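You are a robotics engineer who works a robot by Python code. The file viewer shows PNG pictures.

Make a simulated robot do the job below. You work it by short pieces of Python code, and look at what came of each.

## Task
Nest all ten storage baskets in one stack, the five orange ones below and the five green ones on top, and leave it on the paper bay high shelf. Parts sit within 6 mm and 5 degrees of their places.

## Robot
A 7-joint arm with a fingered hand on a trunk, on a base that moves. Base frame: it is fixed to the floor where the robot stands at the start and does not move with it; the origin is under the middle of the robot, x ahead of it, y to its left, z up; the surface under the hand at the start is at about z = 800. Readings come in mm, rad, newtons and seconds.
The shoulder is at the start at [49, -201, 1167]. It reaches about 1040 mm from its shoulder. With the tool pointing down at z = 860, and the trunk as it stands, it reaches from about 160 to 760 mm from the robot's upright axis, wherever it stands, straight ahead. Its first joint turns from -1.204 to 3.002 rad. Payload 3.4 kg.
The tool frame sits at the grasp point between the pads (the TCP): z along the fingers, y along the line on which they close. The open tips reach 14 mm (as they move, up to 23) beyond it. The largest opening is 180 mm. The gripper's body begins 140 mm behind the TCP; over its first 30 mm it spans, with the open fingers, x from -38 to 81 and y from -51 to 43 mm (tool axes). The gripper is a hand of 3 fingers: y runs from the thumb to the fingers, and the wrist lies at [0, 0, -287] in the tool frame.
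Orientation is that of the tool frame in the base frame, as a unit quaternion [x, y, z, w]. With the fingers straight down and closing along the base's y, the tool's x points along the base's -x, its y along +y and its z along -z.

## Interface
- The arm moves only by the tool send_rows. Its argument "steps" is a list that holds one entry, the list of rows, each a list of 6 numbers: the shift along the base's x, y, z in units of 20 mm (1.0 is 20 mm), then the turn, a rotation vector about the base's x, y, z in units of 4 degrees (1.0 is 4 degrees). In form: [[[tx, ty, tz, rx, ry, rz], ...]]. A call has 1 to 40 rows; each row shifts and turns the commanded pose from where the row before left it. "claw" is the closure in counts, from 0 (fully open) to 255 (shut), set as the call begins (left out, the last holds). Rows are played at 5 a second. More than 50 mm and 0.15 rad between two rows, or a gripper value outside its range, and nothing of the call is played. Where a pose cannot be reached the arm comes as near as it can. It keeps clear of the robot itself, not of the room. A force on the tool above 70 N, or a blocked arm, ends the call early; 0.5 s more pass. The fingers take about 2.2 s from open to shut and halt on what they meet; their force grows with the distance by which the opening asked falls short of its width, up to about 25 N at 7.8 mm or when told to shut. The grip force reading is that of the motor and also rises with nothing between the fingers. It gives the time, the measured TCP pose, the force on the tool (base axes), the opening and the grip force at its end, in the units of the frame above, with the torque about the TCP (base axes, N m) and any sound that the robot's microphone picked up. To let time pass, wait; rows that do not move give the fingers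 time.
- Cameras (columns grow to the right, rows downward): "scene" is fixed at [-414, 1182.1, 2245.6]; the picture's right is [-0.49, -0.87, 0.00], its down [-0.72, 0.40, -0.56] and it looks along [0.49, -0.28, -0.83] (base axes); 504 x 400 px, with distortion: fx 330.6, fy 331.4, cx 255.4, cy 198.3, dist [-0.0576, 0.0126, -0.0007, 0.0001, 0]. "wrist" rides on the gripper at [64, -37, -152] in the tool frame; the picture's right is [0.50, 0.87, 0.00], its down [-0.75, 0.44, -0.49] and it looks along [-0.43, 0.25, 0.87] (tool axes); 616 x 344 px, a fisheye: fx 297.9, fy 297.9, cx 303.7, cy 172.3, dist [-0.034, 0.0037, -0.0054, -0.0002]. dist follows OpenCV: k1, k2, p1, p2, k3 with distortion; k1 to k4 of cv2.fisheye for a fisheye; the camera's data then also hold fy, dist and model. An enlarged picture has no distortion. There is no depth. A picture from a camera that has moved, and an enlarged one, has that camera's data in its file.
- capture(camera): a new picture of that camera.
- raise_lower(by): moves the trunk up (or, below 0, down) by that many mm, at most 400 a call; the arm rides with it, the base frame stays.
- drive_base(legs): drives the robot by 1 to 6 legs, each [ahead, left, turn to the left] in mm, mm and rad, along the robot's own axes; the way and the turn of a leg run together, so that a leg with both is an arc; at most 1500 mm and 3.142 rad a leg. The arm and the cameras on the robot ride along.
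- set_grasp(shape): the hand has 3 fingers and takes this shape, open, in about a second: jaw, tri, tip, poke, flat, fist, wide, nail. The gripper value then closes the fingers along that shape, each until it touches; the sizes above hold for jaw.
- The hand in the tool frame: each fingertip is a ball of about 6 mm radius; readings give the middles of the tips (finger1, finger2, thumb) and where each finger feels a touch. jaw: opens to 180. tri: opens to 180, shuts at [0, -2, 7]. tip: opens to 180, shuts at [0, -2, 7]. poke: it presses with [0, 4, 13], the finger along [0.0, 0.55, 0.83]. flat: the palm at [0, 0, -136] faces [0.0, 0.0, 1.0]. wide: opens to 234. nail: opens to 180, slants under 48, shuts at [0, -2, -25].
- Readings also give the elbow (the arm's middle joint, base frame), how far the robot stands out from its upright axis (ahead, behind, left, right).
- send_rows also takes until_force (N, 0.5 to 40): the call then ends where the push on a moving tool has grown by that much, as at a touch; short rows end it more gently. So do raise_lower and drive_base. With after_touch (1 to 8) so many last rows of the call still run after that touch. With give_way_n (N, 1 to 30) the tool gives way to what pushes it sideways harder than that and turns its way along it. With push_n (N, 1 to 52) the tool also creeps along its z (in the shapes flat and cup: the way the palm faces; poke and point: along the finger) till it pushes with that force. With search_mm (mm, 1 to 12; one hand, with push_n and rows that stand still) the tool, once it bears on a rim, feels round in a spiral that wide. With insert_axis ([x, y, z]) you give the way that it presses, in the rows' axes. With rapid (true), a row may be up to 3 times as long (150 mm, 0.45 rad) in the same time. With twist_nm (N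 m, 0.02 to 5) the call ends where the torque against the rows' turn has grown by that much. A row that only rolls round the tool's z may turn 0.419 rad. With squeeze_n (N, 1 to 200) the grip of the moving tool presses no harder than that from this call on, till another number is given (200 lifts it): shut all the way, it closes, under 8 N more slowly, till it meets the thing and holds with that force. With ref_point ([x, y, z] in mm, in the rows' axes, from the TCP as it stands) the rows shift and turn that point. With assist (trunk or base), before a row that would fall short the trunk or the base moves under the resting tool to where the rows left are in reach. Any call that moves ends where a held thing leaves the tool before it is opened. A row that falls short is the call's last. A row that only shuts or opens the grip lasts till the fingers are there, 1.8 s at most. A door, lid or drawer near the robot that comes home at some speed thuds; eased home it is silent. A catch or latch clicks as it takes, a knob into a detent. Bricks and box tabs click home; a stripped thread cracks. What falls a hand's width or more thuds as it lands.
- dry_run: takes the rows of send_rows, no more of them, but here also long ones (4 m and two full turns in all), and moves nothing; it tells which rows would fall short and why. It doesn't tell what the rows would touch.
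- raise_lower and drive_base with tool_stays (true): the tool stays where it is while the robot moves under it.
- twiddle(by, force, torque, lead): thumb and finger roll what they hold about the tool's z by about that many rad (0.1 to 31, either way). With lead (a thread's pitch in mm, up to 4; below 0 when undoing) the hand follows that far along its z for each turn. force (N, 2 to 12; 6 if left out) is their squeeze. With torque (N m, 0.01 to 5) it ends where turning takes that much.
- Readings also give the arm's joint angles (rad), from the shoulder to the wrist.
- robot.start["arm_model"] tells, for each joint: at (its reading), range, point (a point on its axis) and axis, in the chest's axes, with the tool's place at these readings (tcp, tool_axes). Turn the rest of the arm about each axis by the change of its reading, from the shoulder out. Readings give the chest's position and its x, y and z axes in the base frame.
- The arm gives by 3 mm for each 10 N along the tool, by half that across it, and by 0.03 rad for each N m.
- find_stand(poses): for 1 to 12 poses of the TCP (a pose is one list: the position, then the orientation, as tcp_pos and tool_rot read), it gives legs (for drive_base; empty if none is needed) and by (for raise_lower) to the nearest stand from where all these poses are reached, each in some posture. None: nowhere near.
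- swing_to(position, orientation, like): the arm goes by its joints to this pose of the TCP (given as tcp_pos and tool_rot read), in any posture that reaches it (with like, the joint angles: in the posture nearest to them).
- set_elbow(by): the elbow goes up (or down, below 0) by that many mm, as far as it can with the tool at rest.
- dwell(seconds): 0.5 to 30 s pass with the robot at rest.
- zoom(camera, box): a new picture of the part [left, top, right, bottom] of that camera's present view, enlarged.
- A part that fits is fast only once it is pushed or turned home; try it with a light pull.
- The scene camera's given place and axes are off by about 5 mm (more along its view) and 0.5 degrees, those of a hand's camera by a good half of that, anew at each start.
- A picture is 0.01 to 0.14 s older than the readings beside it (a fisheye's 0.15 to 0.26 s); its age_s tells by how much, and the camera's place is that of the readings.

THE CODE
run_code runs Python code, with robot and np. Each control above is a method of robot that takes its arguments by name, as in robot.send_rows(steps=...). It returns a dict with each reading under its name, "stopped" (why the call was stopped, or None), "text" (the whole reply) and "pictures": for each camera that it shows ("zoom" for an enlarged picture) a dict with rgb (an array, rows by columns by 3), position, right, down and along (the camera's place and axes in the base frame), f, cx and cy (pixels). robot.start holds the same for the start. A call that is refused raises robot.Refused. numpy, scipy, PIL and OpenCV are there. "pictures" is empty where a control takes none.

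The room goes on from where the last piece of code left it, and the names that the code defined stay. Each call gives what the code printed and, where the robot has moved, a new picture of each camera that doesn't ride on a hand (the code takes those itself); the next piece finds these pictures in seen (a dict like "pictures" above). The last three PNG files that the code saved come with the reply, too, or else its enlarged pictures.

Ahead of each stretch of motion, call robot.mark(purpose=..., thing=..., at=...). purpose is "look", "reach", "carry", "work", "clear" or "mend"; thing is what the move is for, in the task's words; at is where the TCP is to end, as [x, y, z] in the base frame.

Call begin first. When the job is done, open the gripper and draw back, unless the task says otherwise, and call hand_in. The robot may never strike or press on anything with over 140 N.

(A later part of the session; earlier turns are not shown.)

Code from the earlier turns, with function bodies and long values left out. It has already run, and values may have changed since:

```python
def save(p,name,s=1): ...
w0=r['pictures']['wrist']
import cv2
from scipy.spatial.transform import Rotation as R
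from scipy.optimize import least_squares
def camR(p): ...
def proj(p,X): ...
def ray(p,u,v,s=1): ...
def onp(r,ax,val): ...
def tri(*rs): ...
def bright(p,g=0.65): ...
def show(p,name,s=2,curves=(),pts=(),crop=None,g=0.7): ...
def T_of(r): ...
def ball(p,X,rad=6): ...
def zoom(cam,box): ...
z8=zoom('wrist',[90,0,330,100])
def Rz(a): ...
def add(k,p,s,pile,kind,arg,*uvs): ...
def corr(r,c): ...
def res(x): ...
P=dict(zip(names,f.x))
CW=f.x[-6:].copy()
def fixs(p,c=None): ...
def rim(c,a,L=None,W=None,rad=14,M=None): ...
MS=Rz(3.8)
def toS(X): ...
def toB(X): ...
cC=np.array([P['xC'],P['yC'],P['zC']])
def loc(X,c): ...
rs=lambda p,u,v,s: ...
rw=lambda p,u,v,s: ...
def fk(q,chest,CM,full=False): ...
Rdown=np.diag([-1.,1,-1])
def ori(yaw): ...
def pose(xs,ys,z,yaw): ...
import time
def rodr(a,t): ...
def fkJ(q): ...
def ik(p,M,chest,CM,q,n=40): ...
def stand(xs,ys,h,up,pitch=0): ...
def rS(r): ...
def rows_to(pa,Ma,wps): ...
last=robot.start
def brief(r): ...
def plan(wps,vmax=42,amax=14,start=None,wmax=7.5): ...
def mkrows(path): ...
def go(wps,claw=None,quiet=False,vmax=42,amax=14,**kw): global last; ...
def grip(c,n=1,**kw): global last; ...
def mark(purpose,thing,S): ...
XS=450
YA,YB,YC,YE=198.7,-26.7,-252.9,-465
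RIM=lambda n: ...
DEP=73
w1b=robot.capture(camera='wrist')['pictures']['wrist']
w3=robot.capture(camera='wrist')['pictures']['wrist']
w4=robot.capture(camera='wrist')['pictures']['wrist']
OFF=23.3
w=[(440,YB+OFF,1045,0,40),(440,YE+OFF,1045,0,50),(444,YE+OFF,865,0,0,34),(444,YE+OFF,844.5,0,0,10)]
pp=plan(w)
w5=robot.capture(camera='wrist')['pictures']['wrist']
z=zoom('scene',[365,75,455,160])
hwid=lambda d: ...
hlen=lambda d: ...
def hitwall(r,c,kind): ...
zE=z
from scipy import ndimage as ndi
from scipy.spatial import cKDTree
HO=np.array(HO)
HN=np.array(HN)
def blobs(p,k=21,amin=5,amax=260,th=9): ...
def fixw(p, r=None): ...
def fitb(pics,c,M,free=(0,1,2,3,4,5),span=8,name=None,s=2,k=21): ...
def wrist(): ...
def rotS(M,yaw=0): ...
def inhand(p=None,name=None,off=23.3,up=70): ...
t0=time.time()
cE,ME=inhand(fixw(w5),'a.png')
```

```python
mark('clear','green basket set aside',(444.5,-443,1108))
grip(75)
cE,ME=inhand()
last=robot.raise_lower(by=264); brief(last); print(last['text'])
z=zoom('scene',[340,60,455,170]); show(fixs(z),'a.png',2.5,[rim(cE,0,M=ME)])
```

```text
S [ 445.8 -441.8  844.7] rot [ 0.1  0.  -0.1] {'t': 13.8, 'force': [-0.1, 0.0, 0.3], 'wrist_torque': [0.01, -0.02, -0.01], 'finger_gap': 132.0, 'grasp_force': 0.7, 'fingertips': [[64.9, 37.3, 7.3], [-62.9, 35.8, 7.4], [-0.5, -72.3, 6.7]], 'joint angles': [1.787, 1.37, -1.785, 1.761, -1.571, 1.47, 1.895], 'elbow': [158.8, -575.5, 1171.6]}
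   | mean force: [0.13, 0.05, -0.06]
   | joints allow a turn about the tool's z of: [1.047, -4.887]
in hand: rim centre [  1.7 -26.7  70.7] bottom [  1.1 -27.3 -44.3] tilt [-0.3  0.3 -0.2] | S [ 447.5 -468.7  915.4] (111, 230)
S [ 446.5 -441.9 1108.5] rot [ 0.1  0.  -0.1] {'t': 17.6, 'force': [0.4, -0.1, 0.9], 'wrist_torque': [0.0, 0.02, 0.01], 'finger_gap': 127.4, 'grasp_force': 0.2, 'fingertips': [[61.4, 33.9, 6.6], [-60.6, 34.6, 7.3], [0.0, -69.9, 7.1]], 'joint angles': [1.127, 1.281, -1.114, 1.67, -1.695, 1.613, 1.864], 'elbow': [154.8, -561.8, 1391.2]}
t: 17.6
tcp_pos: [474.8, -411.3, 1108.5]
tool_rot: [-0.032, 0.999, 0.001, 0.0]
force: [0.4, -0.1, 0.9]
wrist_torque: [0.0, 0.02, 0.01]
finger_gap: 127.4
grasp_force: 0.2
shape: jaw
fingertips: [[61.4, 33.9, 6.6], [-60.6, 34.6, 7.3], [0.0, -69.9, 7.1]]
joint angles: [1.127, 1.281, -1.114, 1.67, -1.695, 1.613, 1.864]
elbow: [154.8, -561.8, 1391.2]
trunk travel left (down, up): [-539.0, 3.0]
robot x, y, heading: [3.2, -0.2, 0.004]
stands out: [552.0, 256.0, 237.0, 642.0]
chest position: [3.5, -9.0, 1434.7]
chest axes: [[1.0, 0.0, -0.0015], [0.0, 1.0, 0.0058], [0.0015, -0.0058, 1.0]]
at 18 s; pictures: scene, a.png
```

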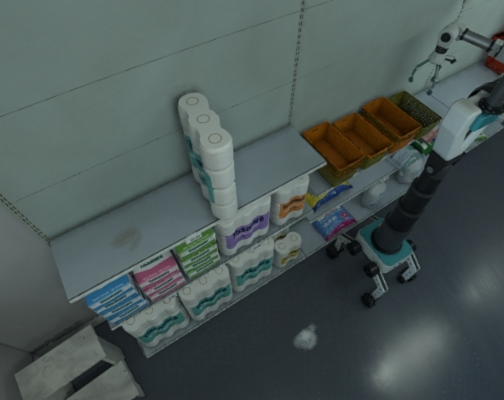

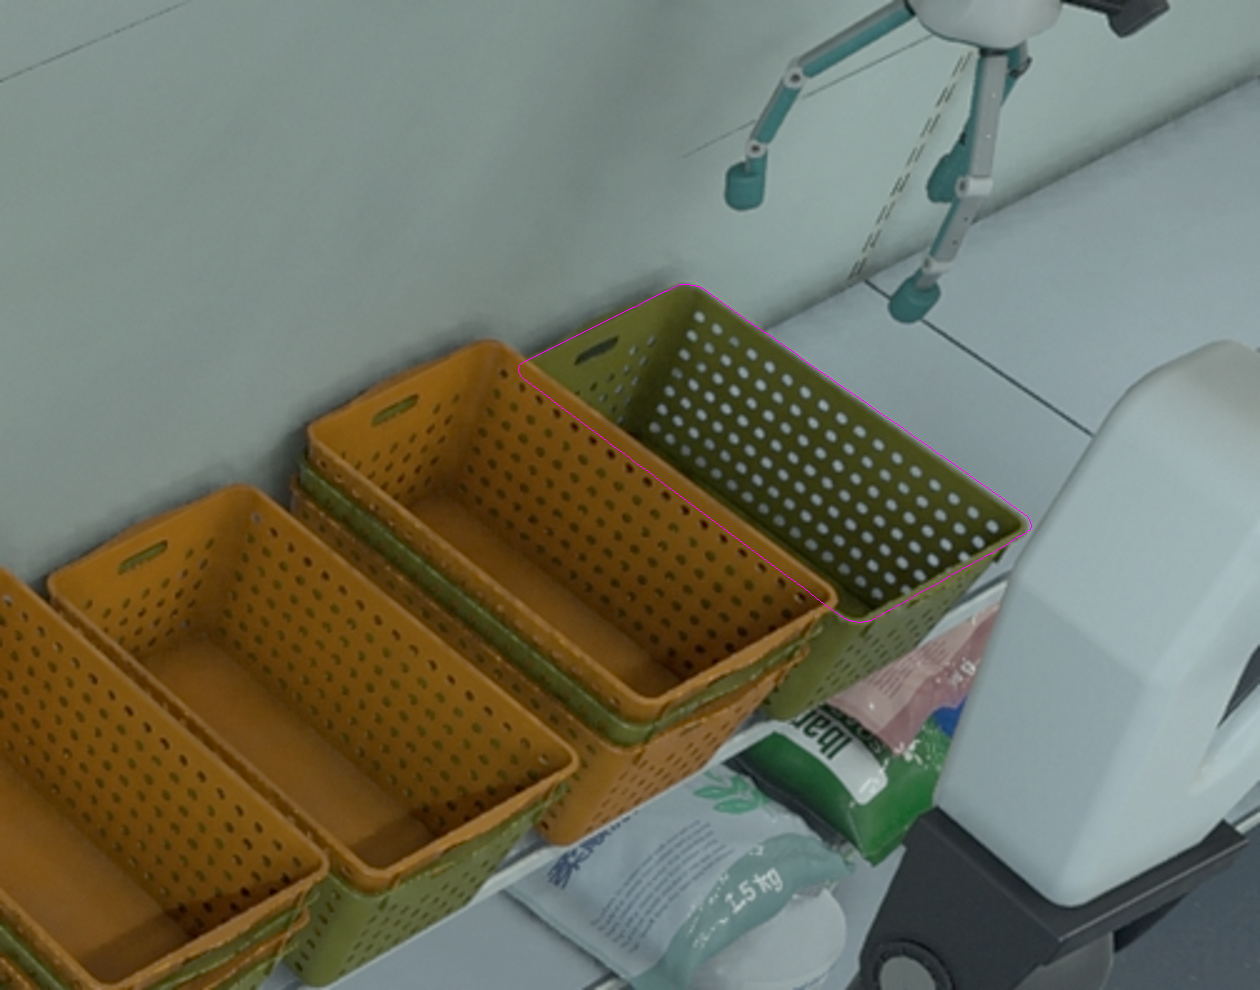

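```python
qn=np.array(last['joint angles'])
tg=dict(E=(447,-444,843,0),Ehi=(430,-444,1040,0),C=(450,-229,843,0),B=(450,-3,843,0),A=(450,222,843,0),Ahi=(430,222,1250,20),Ahi2=(420,300,1420,50),Dlo=(416,545,1115,90),Dtop=(416,545,1425,90))
def basefront(xs,h):
    a=np.radians(h); pts=[(256,-215),(256,215),(230,-237),(230,237)]
    return max(xs+x*np.cos(a)-y*np.sin(a) for x,y in pts)
for st in [(-80,215,20),(-85,230,20),(-75,230,17),(-70,240,15),(-85,210,23),(-60,245,12),(-80,240,19)]:
    ch,CM=stand(*st,267); o=[]
    for k,(xs,ys,z,yw) in tg.items():
        q,e,m,ps=ik(toB([xs,ys,z]),ori(yw),ch,CM,qn)
        o.append(f"{k}:{'X%d'%e if e>3 else '%.2f/j%d'%(m.min(),m.argmin()+1)}")
    hand=np.array([st[0],st[1],0])+Rz(st[2])@[470,-413,0]
    print(st,'front %.0f'%basefront(st[0],st[2]),hand[:2].round(0),' '.join(o))
print(basefront(3,-3.6))
```

```text
(-80, 215, 20) front 234 [503. -12.] E:0.54/j4 Ehi:0.83/j2 C:1.16/j2 B:0.68/j7 A:0.40/j7 Ahi:0.42/j6 Ahi2:0.34/j6 Dlo:0.40/j2 Dtop:0.22/j6
(-85, 230, 20) front 229 [498.   3.] E:0.39/j4 Ehi:0.84/j6 C:1.17/j6 B:0.73/j7 A:0.42/j7 Ahi:0.41/j6 Ahi2:0.33/j6 Dlo:0.44/j2 Dtop:0.24/j6
(-75, 230, 17) front 233 [495. -28.] E:0.41/j4 Ehi:0.81/j6 C:1.12/j6 B:0.73/j7 A:0.42/j7 Ahi:0.42/j6 Ahi2:0.34/j6 Dlo:0.37/j2 Dtop:0.24/j6
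(-70, 240, 15) front 233 [491. -37.] E:0.31/j4 Ehi:0.77/j6 C:1.10/j6 B:0.75/j7 A:0.43/j7 Ahi:0.43/j6 Ahi2:0.35/j6 Dlo:0.36/j2 Dtop:0.24/j2
(-85, 210, 23) front 235 [509.  13.] E:0.59/j4 Ehi:0.77/j2 C:1.12/j2 B:0.66/j7 A:0.38/j7 Ahi:0.40/j6 Ahi2:0.33/j6 Dlo:0.45/j2 Dtop:0.22/j6
(-60, 245, 12) front 235 [486. -61.] E:0.27/j4 Ehi:0.73/j6 C:1.06/j6 B:0.76/j7 A:0.44/j7 Ahi:0.46/j6 Ahi2:0.35/j6 Dlo:0.31/j2 Dtop:0.20/j2
(-80, 240, 19) front 232 [499.   3.] E:0.32/j4 Ehi:0.82/j6 C:1.16/j4 B:0.74/j7 A:0.42/j7 Ahi:0.41/j6 Ahi2:0.33/j6 Dlo:0.45/j2 Dtop:0.25/j6
271.9948041764399
at 18 s; pictures: none, as the robot has not moved
```

```python
x,y,h=last['robot x, y, heading']; goal=toB([-85,228,0])[:2]; th=np.radians(3.8+19)-h
d=Rz(-np.degrees(h))[:2,:2]@(goal-[x,y]); V=np.array([[np.sin(th),-(1-np.cos(th))],[1-np.cos(th),np.sin(th)]])/th
leg=np.linalg.solve(V,d); print(leg,th)
mark('reach','orange basket on the middle pile',(XS,YB+22,RIM(2)-DEP))
last=robot.drive_base(legs=[[float(leg[0]),float(leg[1]),float(th)]]); brief(last); print(last['text'])
zw=fixw(zoom('wrist',[60,0,560,300])); 
cv=[rim(toB([XS,yy,RIM(n)]),3.8) for yy,n in((YA,4),(YB,2),(YC,3))]
cv.append(np.array([toB(a) for a in([329,860,1072],[329,374,1072],[609,374,1072],[609,860,1072])]))
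show(zw,'a.png',2,cv)
```

```text
[-57.09 239.73] 0.39393506945470713
S [ 495.1   -7.8 1109.4] rot [ 0.1  0.  22.9] {'t': 20.0, 'force': [0.1, -0.5, 0.1], 'wrist_torque': [0.01, 0.01, -0.01], 'finger_gap': 127.4, 'grasp_force': 0.1, 'fingertips': [[61.4, 33.9, 6.6], [-60.6, 34.6, 7.3], [0.0, -69.9, 7.1]], 'joint angles': [1.129, 1.281, -1.115, 1.672, -1.695, 1.613, 1.866], 'elbow': [253.7, -239.4, 1389.3]}
t: 20.0
tcp_pos: [494.5, 25.0, 1109.4]
tool_rot: [-0.231, 0.973, 0.001, 0.0]
force: [0.1, -0.5, 0.1]
wrist_torque: [0.01, 0.01, -0.01]
finger_gap: 127.4
grasp_force: 0.1
shape: jaw
fingertips: [[61.4, 33.9, 6.6], [-60.6, 34.6, 7.3], [0.0, -69.9, 7.1]]
joint angles: [1.129, 1.281, -1.115, 1.672, -1.695, 1.613, 1.866]
elbow: [253.7, -239.4, 1389.3]
trunk travel left (down, up): [-541.0, 2.0]
robot x, y, heading: [-105.6, 220.0, 0.404]
stands out: [552.0, 283.0, 256.0, 641.0]
chest position: [-96.9, 212.9, 1434.8]
chest axes: [[0.9206, 0.3904, -0.0014], [-0.3904, 0.9206, 0.0056], [0.0035, -0.0046, 1.0]]
at 20 s; pictures: scene, a.png
```

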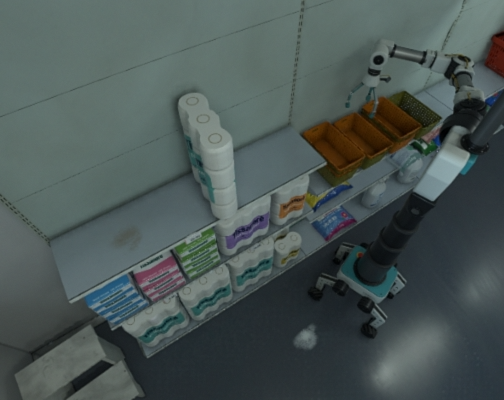

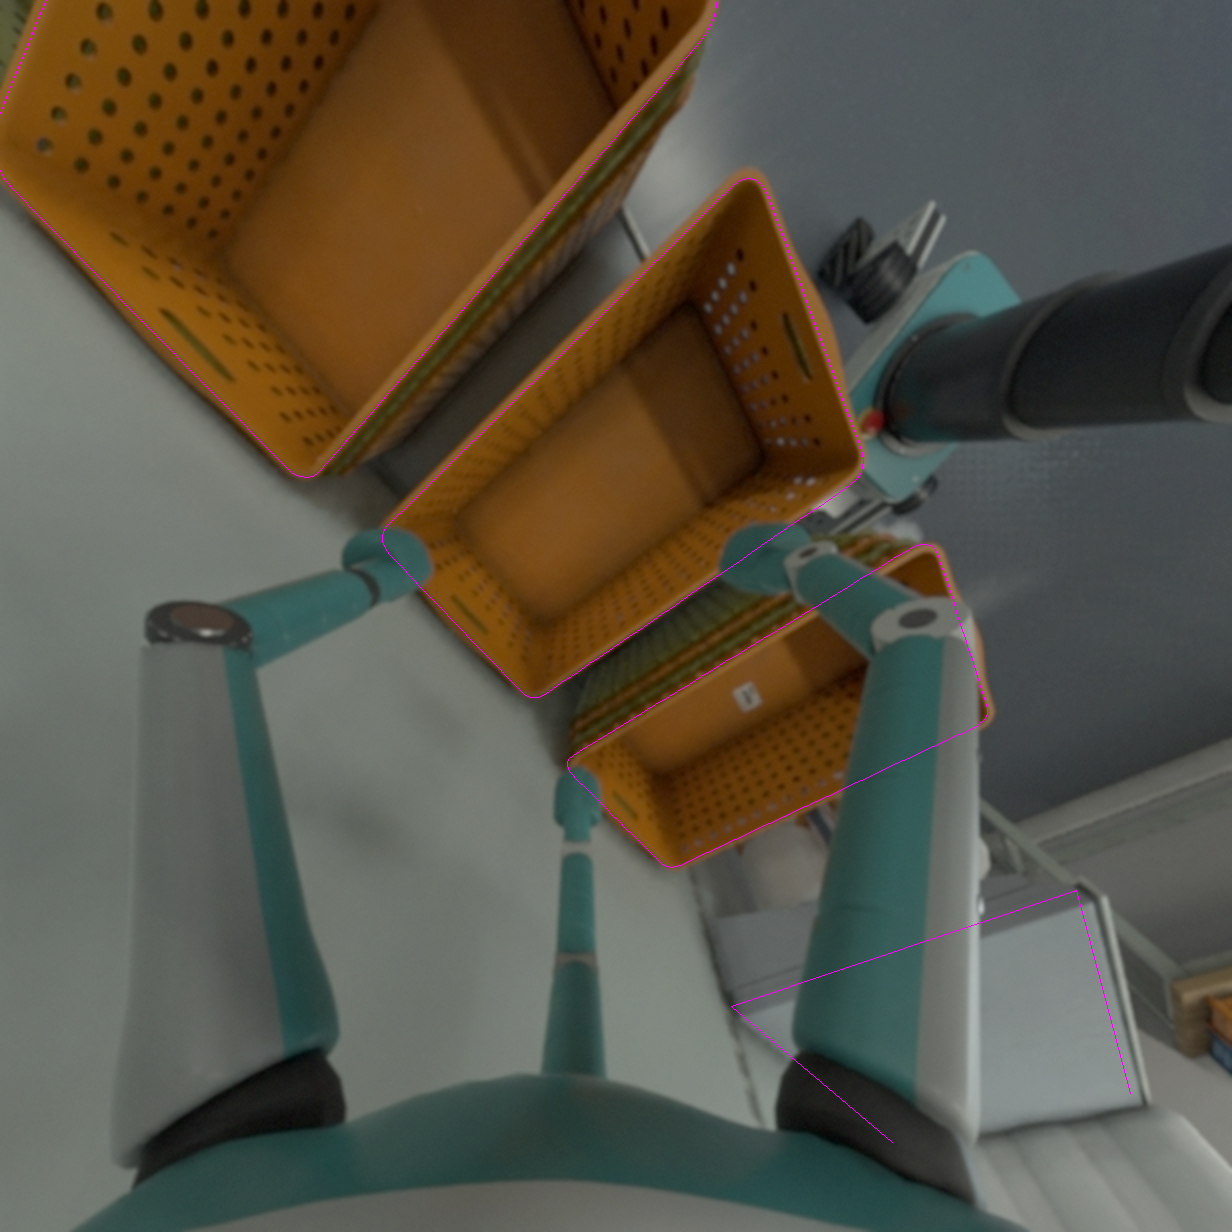

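```python
zc=fixw(zoom('wrist',[470,230,590,330])); 
show(zc,'a.png',2,[np.array([toB(a) for a in([329,860,zz],[329,374,zz],[609,374,zz])]) for zz in(1072,1082)])
show(zw,'b.png',6,crop=(2000,2500,3600,3600))
wp=wrist()
for yy,n in((YB,2),(YA,4)):
    cc,MM,q=fitb([zw,wp],toB([XS,yy,RIM(n)]),MS,free=(0,1,2,5),k=11);print(toS(cc).round(1),rotS(MM),q)
cc,MM,q=fitb([zw],toB([XS,YC,RIM(3)]),MS,free=(0,1,2,5),k=21);print(toS(cc).round(1),rotS(MM),q)
```

```text
[449.1 -30.4 938.1] [0. 0. 0.] (156, 532)
[448.3 196.2 981. ] [ 0.   0.  -0.1] (139, 358)
[ 449.8 -251.6  959.7] [0.  0.  0.1] (86, 100)
at 20 s; pictures: a.png, b.png
```

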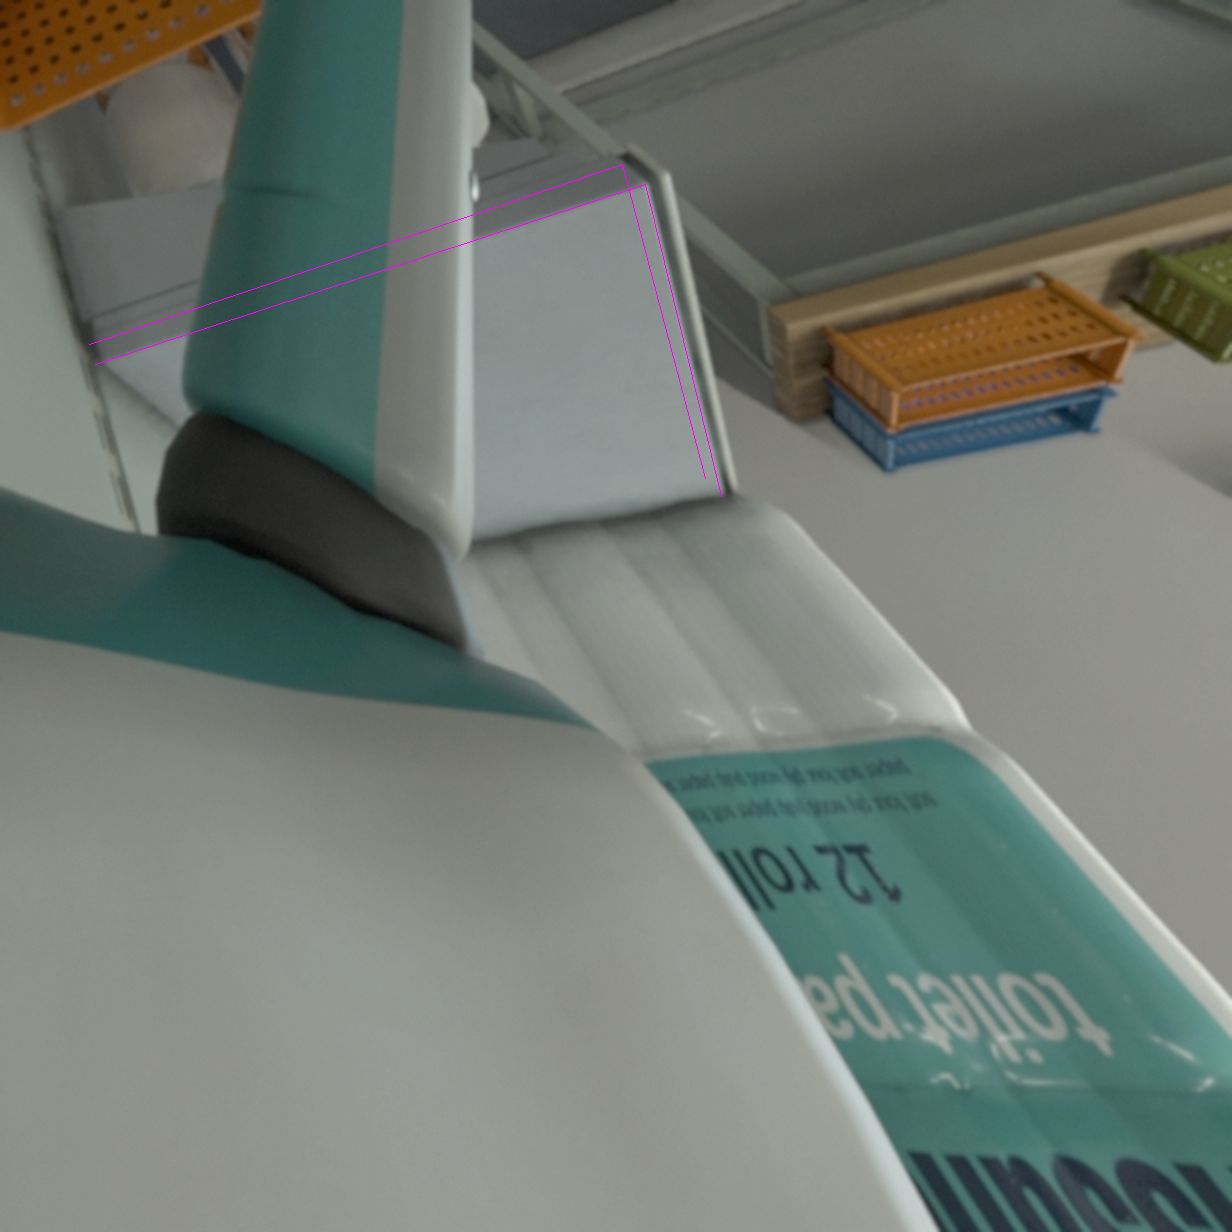

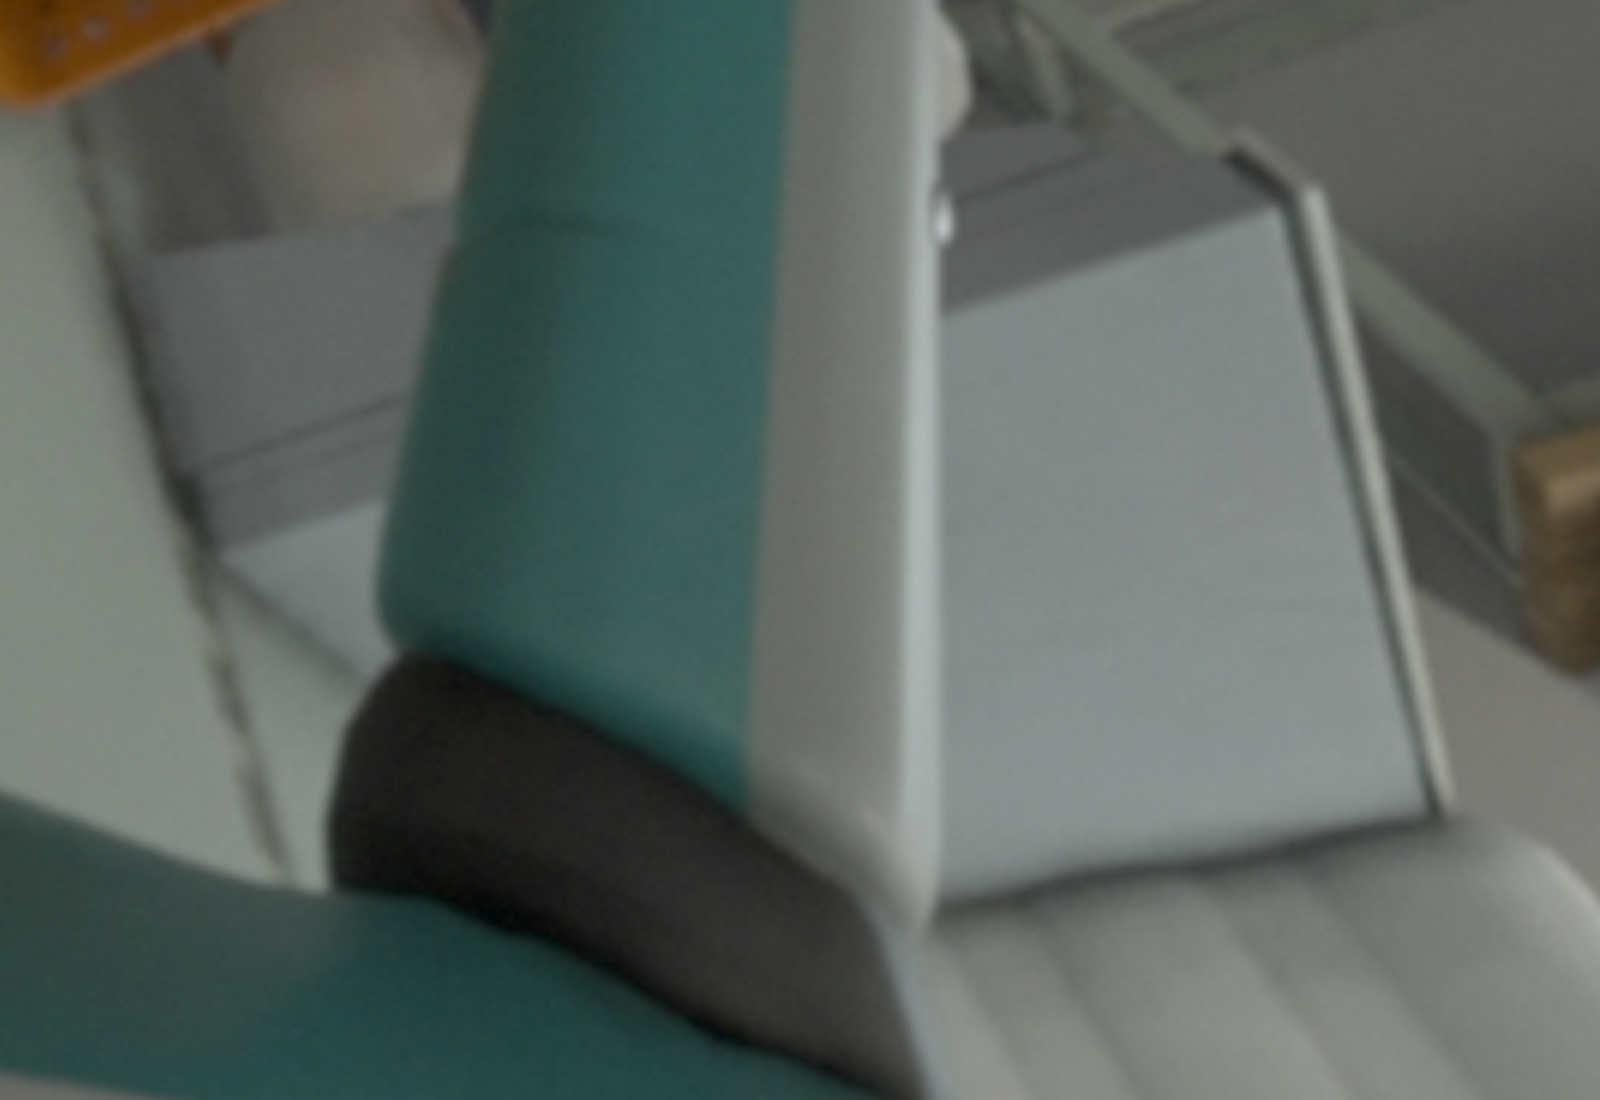

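```python
ZH=1080; DEP=78; OFF=24
piles={'A':[449,197,4],'B':[449,-30,2],'C':[450,-252,3],'E':[447.5,-467.5,1]}   # xs, ys, count
RIM=lambda n:915.0+21.4*(n-1)
DX,DY=442.,548.; nD=0
RIMD=lambda n:ZH+115+21.4*(n-1)
def hull(t,rc):
    pts=[]
    for d in(0,20,45,70,95,115):
        L,W=(310.5,181) if d==0 else (2*hlen(d)+4,2*hwid(d)+4)
        pts.append(rim([0,0,-d],0,L,W)[::2])
    pts.append(np.array([[161,0,0],[-161,0,0]]))
    return (np.vstack(pts)+rc)@Rz(t[3]).T+t[:3]
def sdbox(X,lo,hi):
    q=np.maximum(np.array(lo)-X,X-np.array(hi)); return (np.linalg.norm(np.maximum(q,0),axis=1)+np.minimum(q.max(1),0))
def sdbasket(X,c,yaw,z0):
    Y=(X-c)@Rz(yaw); d=-Y[:,2]; ins=np.minimum(hlen(np.maximum(d,0))-abs(Y[:,0]),hwid(np.maximum(d,0))-abs(Y[:,1]))
    out=sdbox(Y,[-161,-90.5,z0-c[2]],[161,90.5,0]); return np.where(ins>0,np.where(d>0,ins,np.hypot(ins,d)),out)
def clear(path,rc=None,skip=()):
    path=np.vstack([np.linspace(a,b,4)[:-1] for a,b in zip(path[:-1],path[1:])]+[path[-1:]]); out={}
    for t in path:
        if rc is not None: X=hull(t,rc)
        else: X=np.array([[s*x,y,z] for s in(-1,1) for x,y,z in((66,40,-14),(0,-76,-14),(75,45,55),(0,-86,55))])@Rz(t[3]).T+t[:3]
        d={'wall':609-X[:,0].max(),'hi':sdbox(X,[320,372,1000],[620,1500,ZH]).min(),'paper':sdbox(X,[300,855,1000],[620,1000,1550]).min()}
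        for k,(x,y,n) in piles.items():
            if n: d[k]=sdbasket(X,np.array([x,y,RIM(n)]),0,800).min()
        if nD: d['D']=sdbasket(X,np.array([DX,DY,RIMD(nD)]),90,ZH).min()
        for k,v in d.items():
            if k not in out or v<out[k][0]: out[k]=(round(float(v)),t.round(0).astype(int).tolist())
    return {k:v for k,v in out.items() if v[0]<45}
def ptgt(k): x,y,n=piles[k]; return (x,y+OFF,RIM(n)-DEP,0)
t=ptgt('B'); w=[(t[0],t[1],1000,0,40),t+(0,34)]
pp=plan(w); print(clear(pp)); print(robot.dry_run(steps=[mkrows(pp)])['text'])
go(w); grip(0); piles['B'][2]-=1
cc,MM=inhand(up=76,name='a.png')
def rc_of(cc): t,M=T_of(last); return (cc-t)@(M@Rdown.T)
rc=rc_of(cc)
def dtgt(rc): return tuple(np.array([DX,DY,RIMD(nD+1)])-Rz(90)@rc)+(90,)
d=dtgt(rc); print(d)
w=[(440,t[1],1075,0,70),(392,130,1175,15,90),(395,430,1175,90,60),(d[0],d[1],1170,90,30),(d[0],d[1],d[2]+6,90,0,20)]
pp=plan(w); print(len(pp),clear(pp,rc)); print(robot.dry_run(steps=[mkrows(pp)])['text'])
```

```text
{'B': (9, [449, -6, 858, 0])}
every row is in reach
fingertips at the last pose, as now bent (base frame): [[385.0, 55.0, 850.0], [506.0, 63.0, 851.0], [453.0, -46.0, 851.0]]
S [447.4  -6.5 858.9] rot [-0.1  0.2  0.1] {'t': 22.6, 'force': [0.0, -0.5, 1.5], 'wrist_torque': [0.03, -0.05, -0.01], 'finger_gap': 127.4, 'grasp_force': 0.1, 'fingertips': [[61.4, 33.9, 6.6], [-60.6, 34.6, 7.3], [0.0, -69.9, 7.1]], 'joint angles': [0.78, 1.168, -1.288, 1.541, -1.876, 1.121, 2.306], 'elbow': [249.1, -220.8, 1312.1]}
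   | joints allow a turn about the tool's z of: [0.698, -5.236]
S [447.8  -6.7 859.4] rot [-0.4  0.2  0.1] {'t': 24.0, 'force': [-0.7, 0.6, 0.2], 'wrist_torque': [-0.02, -0.09, 0.0], 'finger_gap': 179.9, 'grasp_force': 0.0, 'fingertips': [[82.2, 44.6, 8.2], [-82.0, 45.6, 7.5], [0.4, -92.3, 9.1]], 'joint angles': [0.782, 1.168, -1.288, 1.543, -1.878, 1.124, 2.307], 'elbow': [250.6, -223.1, 1311.0]}
   | mean force: [-0.31, 0.59, 0.82]
   | touch: [[85.2, 51.1, 13.7], [-84.5, 51.3, 13.9], [-0.1, -97.4, 13.8]]
   | joints allow a turn about the tool's z of: [0.698, -5.236]
in hand: rim centre [  1.5 -26.2  76. ] bottom [  1.4 -25.7 -39. ] tilt [ 0.2  0.1 -0.1] | S [449.8 -32.4 935.6] (114, 226)
(np.float64(415.8321112416764), np.float64(546.4536657197266), np.float64(1118.9832121925524), 90)
25 {'wall': (-1, [448, -7, 868, 0]), 'hi': (6, [416, 546, 1125, 90]), 'B': (-16, [448, -7, 868, 0]), 'C': (38, [447, -7, 876, 0])}
every row is in reach
fingertips at the last pose, as now bent (base frame): [[340.0, 488.0, 1115.0], [329.0, 652.0, 1115.0], [471.0, 579.0, 1113.0]]
at 24 s; pictures: scene, a.png
```

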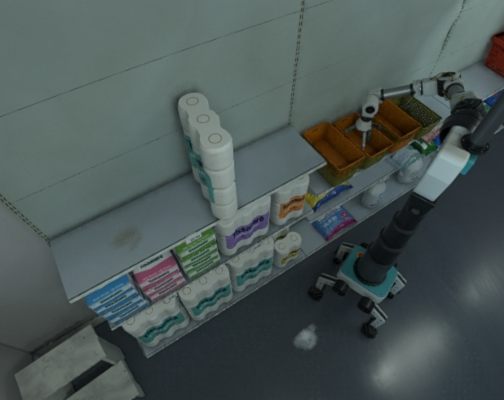

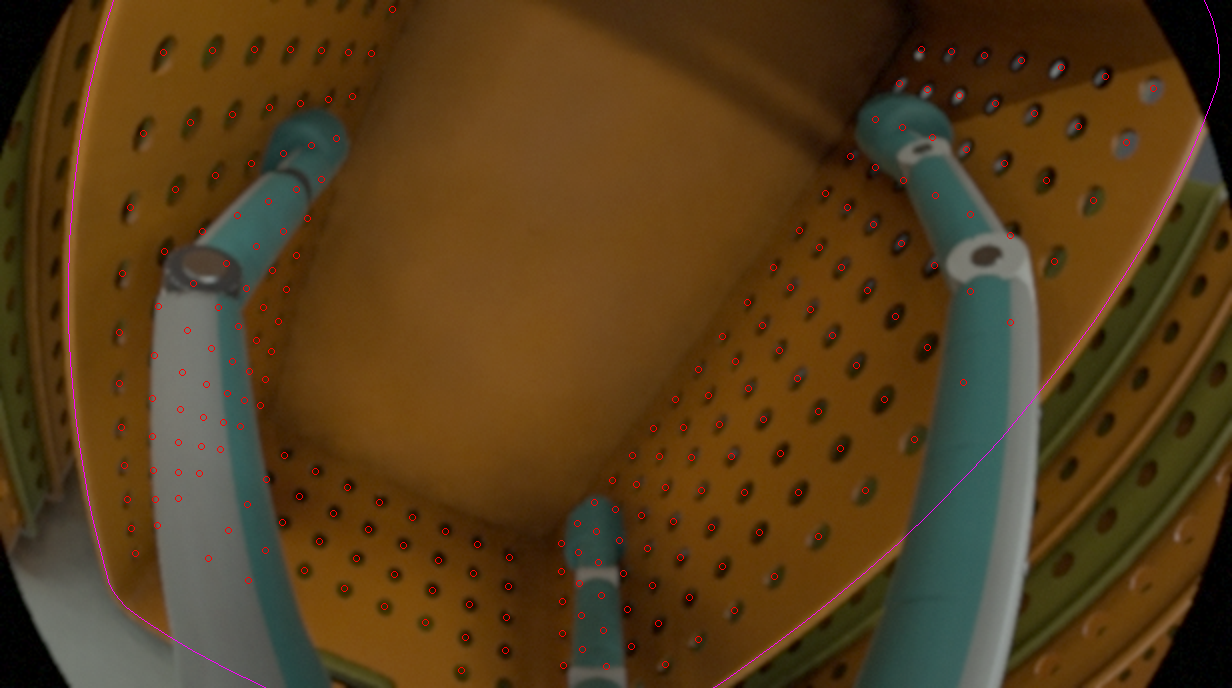

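```python
piles['B'][:2]=[449.8,-31.5]
c=clear(pp[3:-4],rc); print(c)
assert all(v[0]>=8 for v in c.values())
mark('carry','first orange basket to the paper bay high shelf',d)
go(w)
cc,MM=inhand(up=76)
go([(d[0],d[1],d[2]-4,90,0,4)],until_force=2.5)
cc,MM=inhand(up=76,name='b.png'); print(rotS(MM,90))
z=zoom('scene',[235,70,345,190]); show(fixs(z),'a.png',2.5,[rim(cc,0,M=MM)])
```

```text
{'wall': (3, [444, -6, 968, 0]), 'B': (18, [444, -6, 968, 0])}
Traceback (most recent call last):
  File "code23", line 4, in <module>
    assert all(v[0]>=8 for v in c.values())
           ~~~^^^^^^^^^^^^^^^^^^^^^^^^^^^^^
AssertionError
at 24 s; pictures: none, as the robot has not moved
```

```python
c=clear(pp[7:-4],rc); print(c, pp.round(0).tolist())
assert all(v[0]>=12 for v in c.values())
mark('carry','first orange basket to the paper bay high shelf',d)
go(w)
cc,MM=inhand(up=76)
go([(d[0],d[1],d[2]-4,90,0,4)],until_force=2.5)
cc,MM=inhand(up=76,name='b.png'); print(rotS(MM,90))
z=zoom('scene',[235,70,345,190]); show(fixs(z),'a.png',2.5,[rim(cc,0,M=MM)])
```

```text
{'wall': (21, [421, 48, 1115, 6])} [[448.0, -7.0, 868.0, 0.0], [447.0, -7.0, 891.0, 0.0], [445.0, -6.0, 927.0, 0.0], [444.0, -6.0, 968.0, 0.0], [442.0, -6.0, 1010.0, 0.0], [439.0, 1.0, 1051.0, 1.0], [431.0, 19.0, 1087.0, 3.0], [421.0, 48.0, 1115.0, 6.0], [410.0, 81.0, 1138.0, 10.0], [401.0, 116.0, 1157.0, 15.0], [395.0, 154.0, 1170.0, 22.0], [393.0, 188.0, 1175.0, 29.0], [393.0, 218.0, 1175.0, 37.0], [393.0, 247.0, 1175.0, 44.0], [393.0, 277.0, 1175.0, 52.0], [394.0, 307.0, 1175.0, 59.0], [394.0, 336.0, 1175.0, 67.0], [394.0, 366.0, 1175.0, 74.0], [395.0, 396.0, 1175.0, 81.0], [398.0, 437.0, 1174.0, 88.0], [404.0, 478.0, 1173.0, 90.0], [411.0, 518.0, 1171.0, 90.0], [415.0, 544.0, 1155.0, 90.0], [416.0, 546.0, 1134.0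, 90.0], [416.0, 546.0, 1125.0, 90.0]]
S [ 415.7  545.2 1124.5] rot [ 0.5  0.  89.7] {'t': 30.0, 'force': [0.5, 0.3, -2.3], 'wrist_torque': [0.01, 0.03, 0.02], 'finger_gap': 179.1, 'grasp_force': 0.1, 'fingertips': [[83.6, 48.1, 7.9], [-83.7, 48.2, 7.1], [-0.1, -89.1, 9.8]], 'joint angles': [1.447, 0.01, -1.398, 0.99, -1.766, 1.641, 1.302], 'elbow': [335.9, 216.1, 1394.1]}
   | touch: [[85.6, 54.1, 11.9], [-86.1, 53.5, 11.3], [0.4, -93.7, 12.5]]
   | joints allow a turn about the tool's z of: [1.745, -4.189]
in hand: rim centre [  1.  -24.7  75.7] bottom [  1.  -23.9 -39.3] tilt [ 0.4 -0.   0.2] | S [ 440.9  545.6 1200. ] (124, 226)
S [ 417.5  546.4 1118.8] rot [ 0.1 -0.1 89.8] {'t': 31.3, 'stopped': "stopped in row 3: the force on the tool changed by as much as was asked; the commanded pose now lies on the row's line, as far along as the tool got", 'force': [-0.2, -0.3, -0.2], 'wrist_torque': [0.04, -0.08, -0.01], 'finger_gap': 177.3, 'grasp_force': 0.1, 'fingertips': [[83.6, 48.7, 5.7], [-84.4, 49.8, 6.7], [-0.1, -89.1, 9.8]], 'joint angles': [1.443, 0.002, -1.403, 0.981, -1.773, 1.634, 1.3], 'elbow': [334.7, 219.2, 1392.6]}
   | touch: [[86.6, 54.2, 11.3], [-87.2, 54.1, 11.2], [-0.1, -93.9, 12.8]]
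   | joints allow a turn about the tool's z of: [1.745, -4.189]
   | stopped in row 3: the force on the tool changed by as much as was asked; the commanded pose now lies on the row's line, as far along as the tool got
in hand: rim centre [  0.9 -22.6  76.1] bottom [  0.  -22.3 -38.9] tilt [ 0.2  0.5 -0. ] | S [ 440.2  547.1 1194.9] (119, 227)
[-0.3  0.2 -0.2]
at 31 s; pictures: scene, b.png, a.png
```

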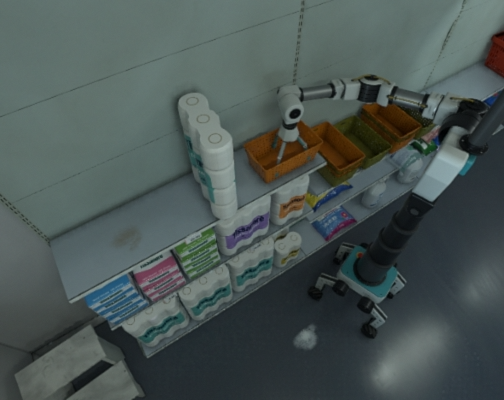

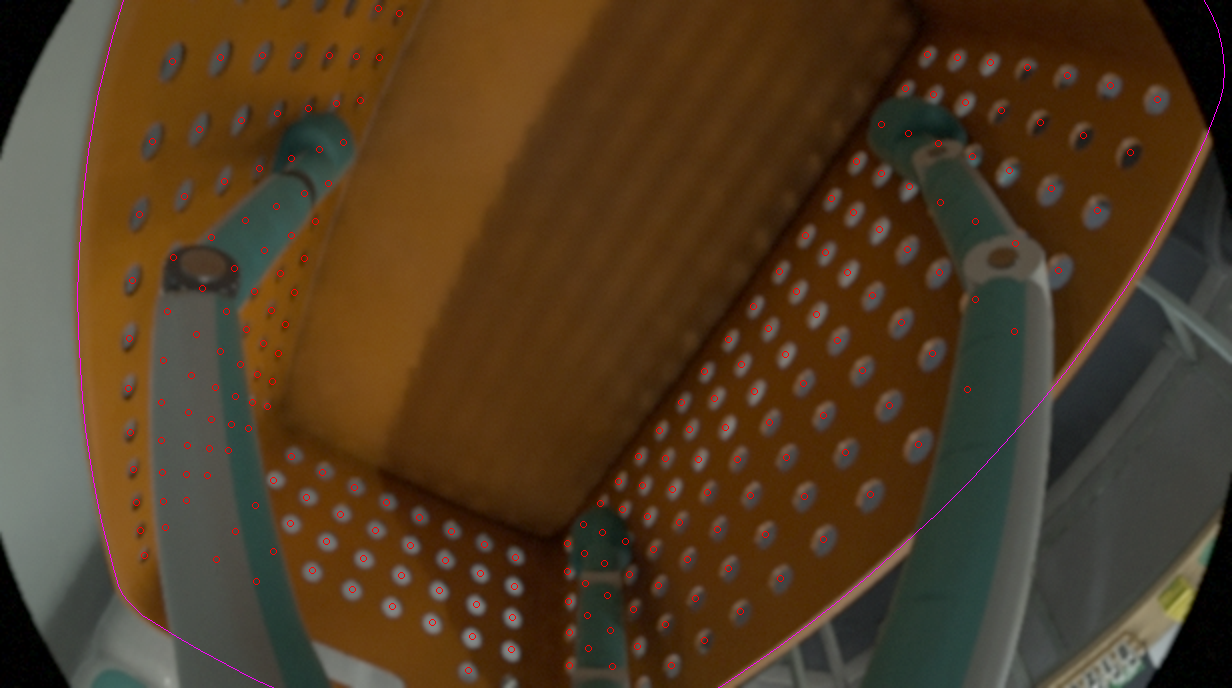

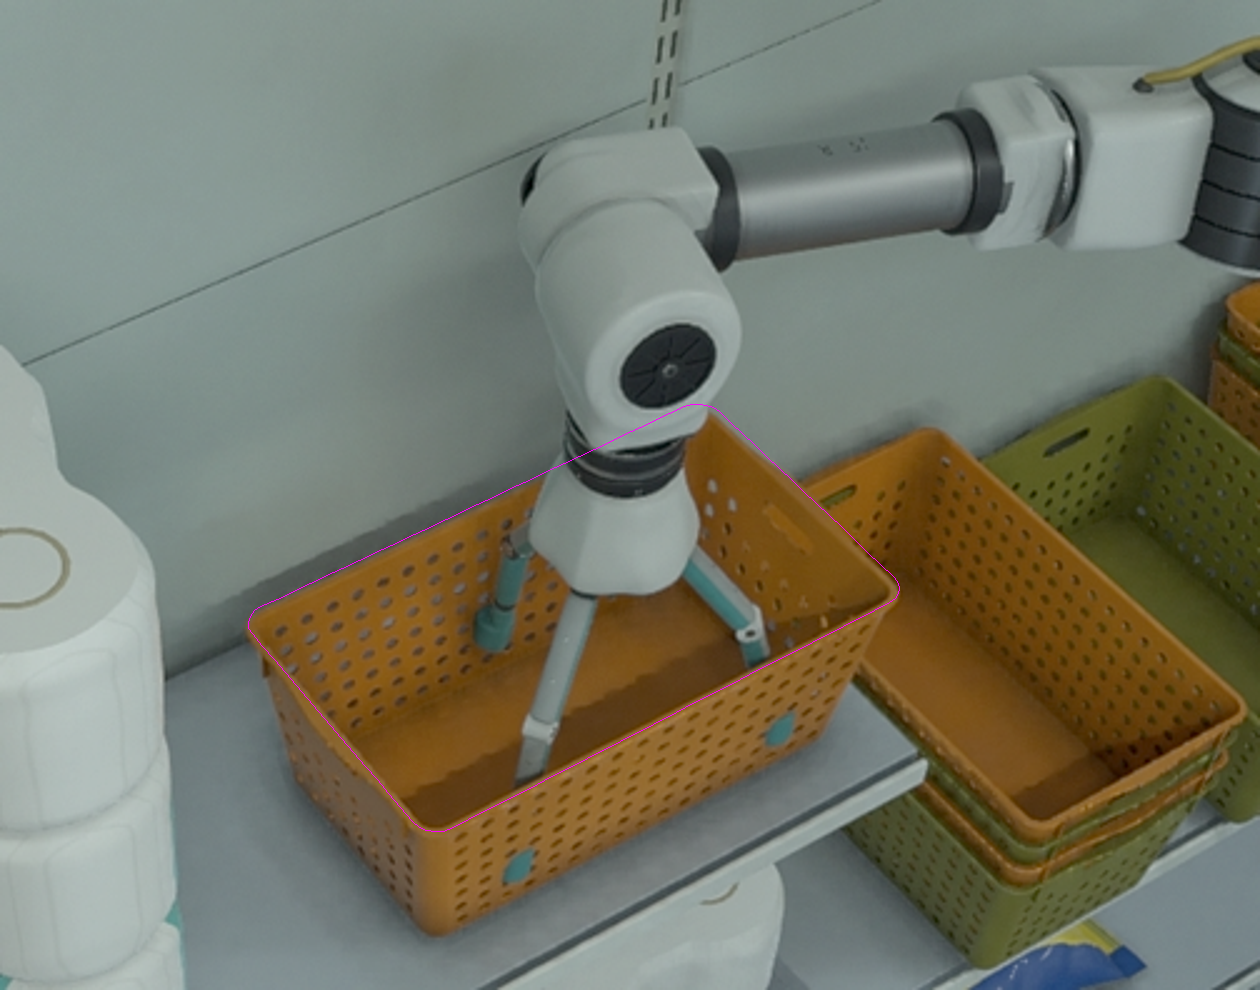

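```python
def releaseD(what):
    global nD,DX,DY
    p=toS(T_of(last)[0]); mark('clear',what,(p[0],p[1],RIMD(nD+1)+50))
    grip(75); nD+=1
    cc,MM=inhand(up=76); s=toS(cc); DX,DY=s[0],s[1]
    print('stack',nD,'rim z',s[2].round(1),'expected',RIMD(nD),'rot',rotS(MM,90))
    return s,MM
def take(k,what,w=None):
    """from inside the stack's top basket to the top basket of pile k"""
    global rc
    p=toS(T_of(last)[0]); t=ptgt(k); zt=RIMD(nD)+52; zr=t[2]+DEP
    if w is None:
        if k=='A': w=[(p[0],p[1],zt,90,35),(440,245,zt-8,28,70),(t[0],t[1],zr+55,0,30),t+(0,34)]
        else:
            zz=max(RIM(max(piles[j][2] for j in piles if piles[j][1]>=t[1]-30))+65,zr+70)
            w=[(p[0],p[1],zt,90,35),(430,270,zt-5,45,80),(t[0],t[1],zz,0,60),t+(0,34)]
    pp=plan(w); c=clear(pp); print(len(pp),c); dr=robot.dry_run(steps=[mkrows(pp)])['text']; print(dr.split('\n')[0])
    assert all(v[0]>=6 for v in c.values()) and dr.startswith('every row')
    mark('reach',what,t); go(w); assert last['stopped'] is None
    grip(0); piles[k][2]-=1
    cc,MM=inhand(up=76); rc=rc_of(cc); piles[k][:2]=[toS(cc)[0],toS(cc)[1]+1]; print('expected rim',zr)
s,MM=releaseD('first orange basket')
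take('A','orange basket on the left pile')
```

```text
S [ 417.7  546.2 1118.5] rot [ 0.1  0.  90.2] {'t': 32.8, 'force': [-0.8, 0.4, 0.5], 'wrist_torque': [-0.03, -0.01, 0.0], 'finger_gap': 127.1, 'grasp_force': 0.0, 'fingertips': [[59.4, 34.8, 6.3], [-59.3, 35.0, 7.1], [0.0, -70.0, 7.4]], 'joint angles': [1.442, 0.003, -1.403, 0.979, -1.772, 1.634, 1.288], 'elbow': [334.7, 219.2, 1392.6]}
   | mean force: [-0.19, 0.06, -0.2]
   | joints allow a turn about the tool's z of: [1.745, -4.189]
in hand: rim centre [ -0.5 -23.9  74.9] bottom [ -0.9 -25.  -40.1] tilt [-0.6  0.2 -0.2] | S [ 441.7  545.7 1193.3] (116, 227)
stack 1 rim z 1193.3 expected 1195.0 rot [-0.1 -0.5 -0.1]
22 {'hi': (33, [418, 546, 1127, 90]), 'A': (9, [449, 221, 901, 0]), 'D': (10, [418, 546, 1127, 90])}
every row is in reach
S [448.1 221.7 900.4] rot [-0.   0.1 -0. ] {'t': 37.6, 'force': [0.5, -0.5, -0.6], 'wrist_torque': [-0.01, -0.01, 0.0], 'finger_gap': 127.1, 'grasp_force': 0.1, 'fingertips': [[59.4, 34.8, 6.3], [-59.3, 35.0, 7.1], [0.0, -70.0, 7.4]], 'joint angles': [1.11, 0.749, -1.536, 1.503, -1.899, 1.274, 2.704], 'elbow': [341.2, -71.5, 1305.7]}
   | joints allow a turn about the tool's z of: [0.349, -5.76]
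S [448.5 221.9 900.9] rot [-0.1 -0.  -0.1] {'t': 39.0, 'force': [-0.1, 0.5, -0.3], 'wrist_torque': [0.01, -0.05, 0.04], 'finger_gap': 178.1, 'grasp_force': 0.1, 'fingertips': [[82.5, 45.0, 7.5], [-82.4, 44.9, 8.6], [-0.6, -91.6, 9.2]], 'joint angles': [1.11, 0.749, -1.536, 1.501, -1.901, 1.276, 2.705], 'elbow': [341.2, -71.5, 1305.7]}
   | mean force: [-0.15, 0.15, 0.63]
   | touch: [[85.0, 51.6, 13.3], [-84.4, 51.0, 12.9], [0.1, -96.8, 11.4]]
   | joints allow a turn about the tool's z of: [0.349, -5.76]
in hand: rim centre [  1.4 -25.8  78.2] bottom [  1.2 -26.1 -36.8] tilt [-0.2  0.1  0.2] | S [449.8 196.3 979.1] (111, 229)
expected rim 979.2
at 39 s; pictures: scene
```

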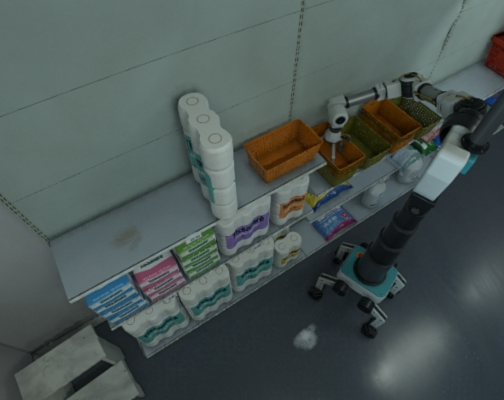

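```python
def plan(wps,vmax=42,amax=14,start=None,wmax=7.5,alat=20):
    if start is None:
        p,M=T_of(last); start=np.r_[toS(p),np.degrees(np.arctan2(*(M@ori(0).T)[[1,0],0]))]
    K=vmax/wmax
    Q=[np.array(start,float)*[1,1,1,K]]+[np.array(w[:4],float)*[1,1,1,K] for w in wps]
    bl=[0]+[(w[4] if len(w)>4 else 0) for w in wps]; vl=[(w[5] if len(w)>5 else vmax) for w in wps]
    nrm=lambda d:np.maximum(np.linalg.norm(d[...,:3],axis=-1),np.abs(d[...,3]))
    pts=[Q[0]];V=[vl[0]];cur=Q[0]
    for i in range(1,len(Q)):
        d=Q[i]-Q[i-1];l=nrm(d)
        if i<len(Q)-1 and bl[i]>0:
            d2=Q[i+1]-Q[i];l2=nrm(d2);a=Q[i]-d/l*min(bl[i],nrm(Q[i]-cur));b=Q[i]+d2/l2*min(bl[i],l2*(0.5 if bl[i+1]>0 else 0.9))
        else:a=b=Q[i]
        n=int(nrm(a-cur))
        if n>0: pts+=list(np.linspace(cur,a,n+1)[1:]);V+=[vl[i-1]]*n
        if nrm(b-a)>0:
            n=int(nrm(b-a))+3;t=np.linspace(0,1,n+1)[1:,None];pts+=list((1-t)**2*a+2*t*(1-t)*Q[i]+t*t*b)
            ang=np.linalg.norm((d/l-d2/l2)[:3]); vc=np.sqrt(alat*(nrm(a-Q[i])+nrm(b-Q[i]))*0.8/max(ang,1e-3))
            V+=list(np.minimum(np.linspace(vl[i-1],vl[i],n),vc))
        cur=b
    pts=np.array(pts);pts[-1]=Q[-1];V=np.array(V,float);ds=np.maximum(nrm(np.diff(pts,axis=0)),1e-6)
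    V[0]=V[-1]=2
    for i in range(1,len(V)):V[i]=min(V[i],np.sqrt(V[i-1]**2+2*amax*ds[i-1]))
    for i in range(len(V)-2,-1,-1):V[i]=min(V[i],np.sqrt(V[i+1]**2+2*amax*ds[i]))
    T=np.r_[0,np.cumsum(ds/((V[1:]+V[:-1])/2))];n=max(1,int(np.ceil(T[-1])));tt=np.linspace(0,T[-1],n+1)[1:]
    return np.array([np.interp(tt,T,pts[:,k]) for k in range(4)]).T/[1,1,1,K]
def checkcarry(pp,rc,zlo,zhi):
    i0=np.argmax(pp[:,2]>zlo); i1=len(pp)-np.argmax(pp[::-1,2]>zhi)
    return clear(pp[i0:i1+1],rc)
def carryplan(k):
    p=toS(T_of(last)[0]); r=np.array([rc[0]-0.7,-24.3,rc[2]]); d=dtgt(r); zt=RIMD(nD)+(115-rc[2])+30
    zc=max(RIM(max(piles[j][2] for j in piles if piles[j][1]>=p[1]-60))+(115-rc[2]),p[2]+100)
    if k=='A': w=[(438,p[1],zc+70,0,50),(392,212,zt+2,42,70),(398,420,zt,90,50)]
    else: w=[(436,p[1],zc+75,0,70),(392,205,zt+2,42,80),(398,420,zt,90,50)]
    w+=[(d[0],d[1],zt,90,28),(d[0],d[1],d[2]+22,90,0,28),(d[0],d[1],d[2]+0.5,90,0,12)]
    pp=plan(w); c=checkcarry(pp,r,zc+25,zt-32); dr=robot.dry_run(steps=[mkrows(pp)])['text']
    print(len(pp),c,dr.split('\n')[0]); ok=all(v[0]>=8 for v in c.values()) and dr.startswith('every row')
    if not ok: print(pp.round(0).tolist(),dr)
    return w,d,ok
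def viewD(name='a.png'):
    z=zoom('scene',[228,55,345,190]); show(fixs(z),name,2.5,[rim(toB([DX,DY,RIMD(n)]),93.8)[30:75] for n in range(1,nD+2)]); return z
def carryD(k,what):
    w,d,ok=carryplan(k); assert ok
    mark('carry',what,d); go(w); assert last['stopped'] is None
    cc,MM=inhand(up=76); print('expected',DX,DY,RIMD(nD+1),rotS(MM,90)); return toS(cc)
s=carryD('A','second orange basket into the stack')
z=viewD()
```

```text
27 {'wall': (8, [439, 222, 1049, 1]), 'D': (10, [417, 545, 1203, 90])} every row is in reach
S [ 419.7  546.8 1140.6] rot [-0.3 -0.  89.9] {'t': 45.0, 'force': [0.9, 0.5, 5.6], 'wrist_torque': [-0.2, -0.16, 0.04], 'finger_gap': 178.5, 'grasp_force': 0.1, 'fingertips': [[84.3, 48.2, 7.5], [-83.7, 49.0, 7.0], [-0.2, -88.4, 10.2]], 'joint angles': [1.529, 0.007, -1.52, 0.974, -1.639, 1.59, 1.3], 'elbow': [336.7, 221.0, 1424.7]}
   | touch: [[86.7, 54.0, 12.0], [-86.2, 53.5, 11.8], [1.0, -93.8, 13.3]]
   | joints allow a turn about the tool's z of: [1.745, -4.189]
in hand: rim centre [  0.5 -22.7  74.6] bottom [ -0.3 -22.7 -40.4] tilt [-0.   0.4  0.2] | S [ 442.1  547.5 1215.3] (98, 226)
expected 441.68568115811536 545.6898941660046 1216.4 [-0.6 -0.2  0.1]
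at 45 s; pictures: scene, a.png
```

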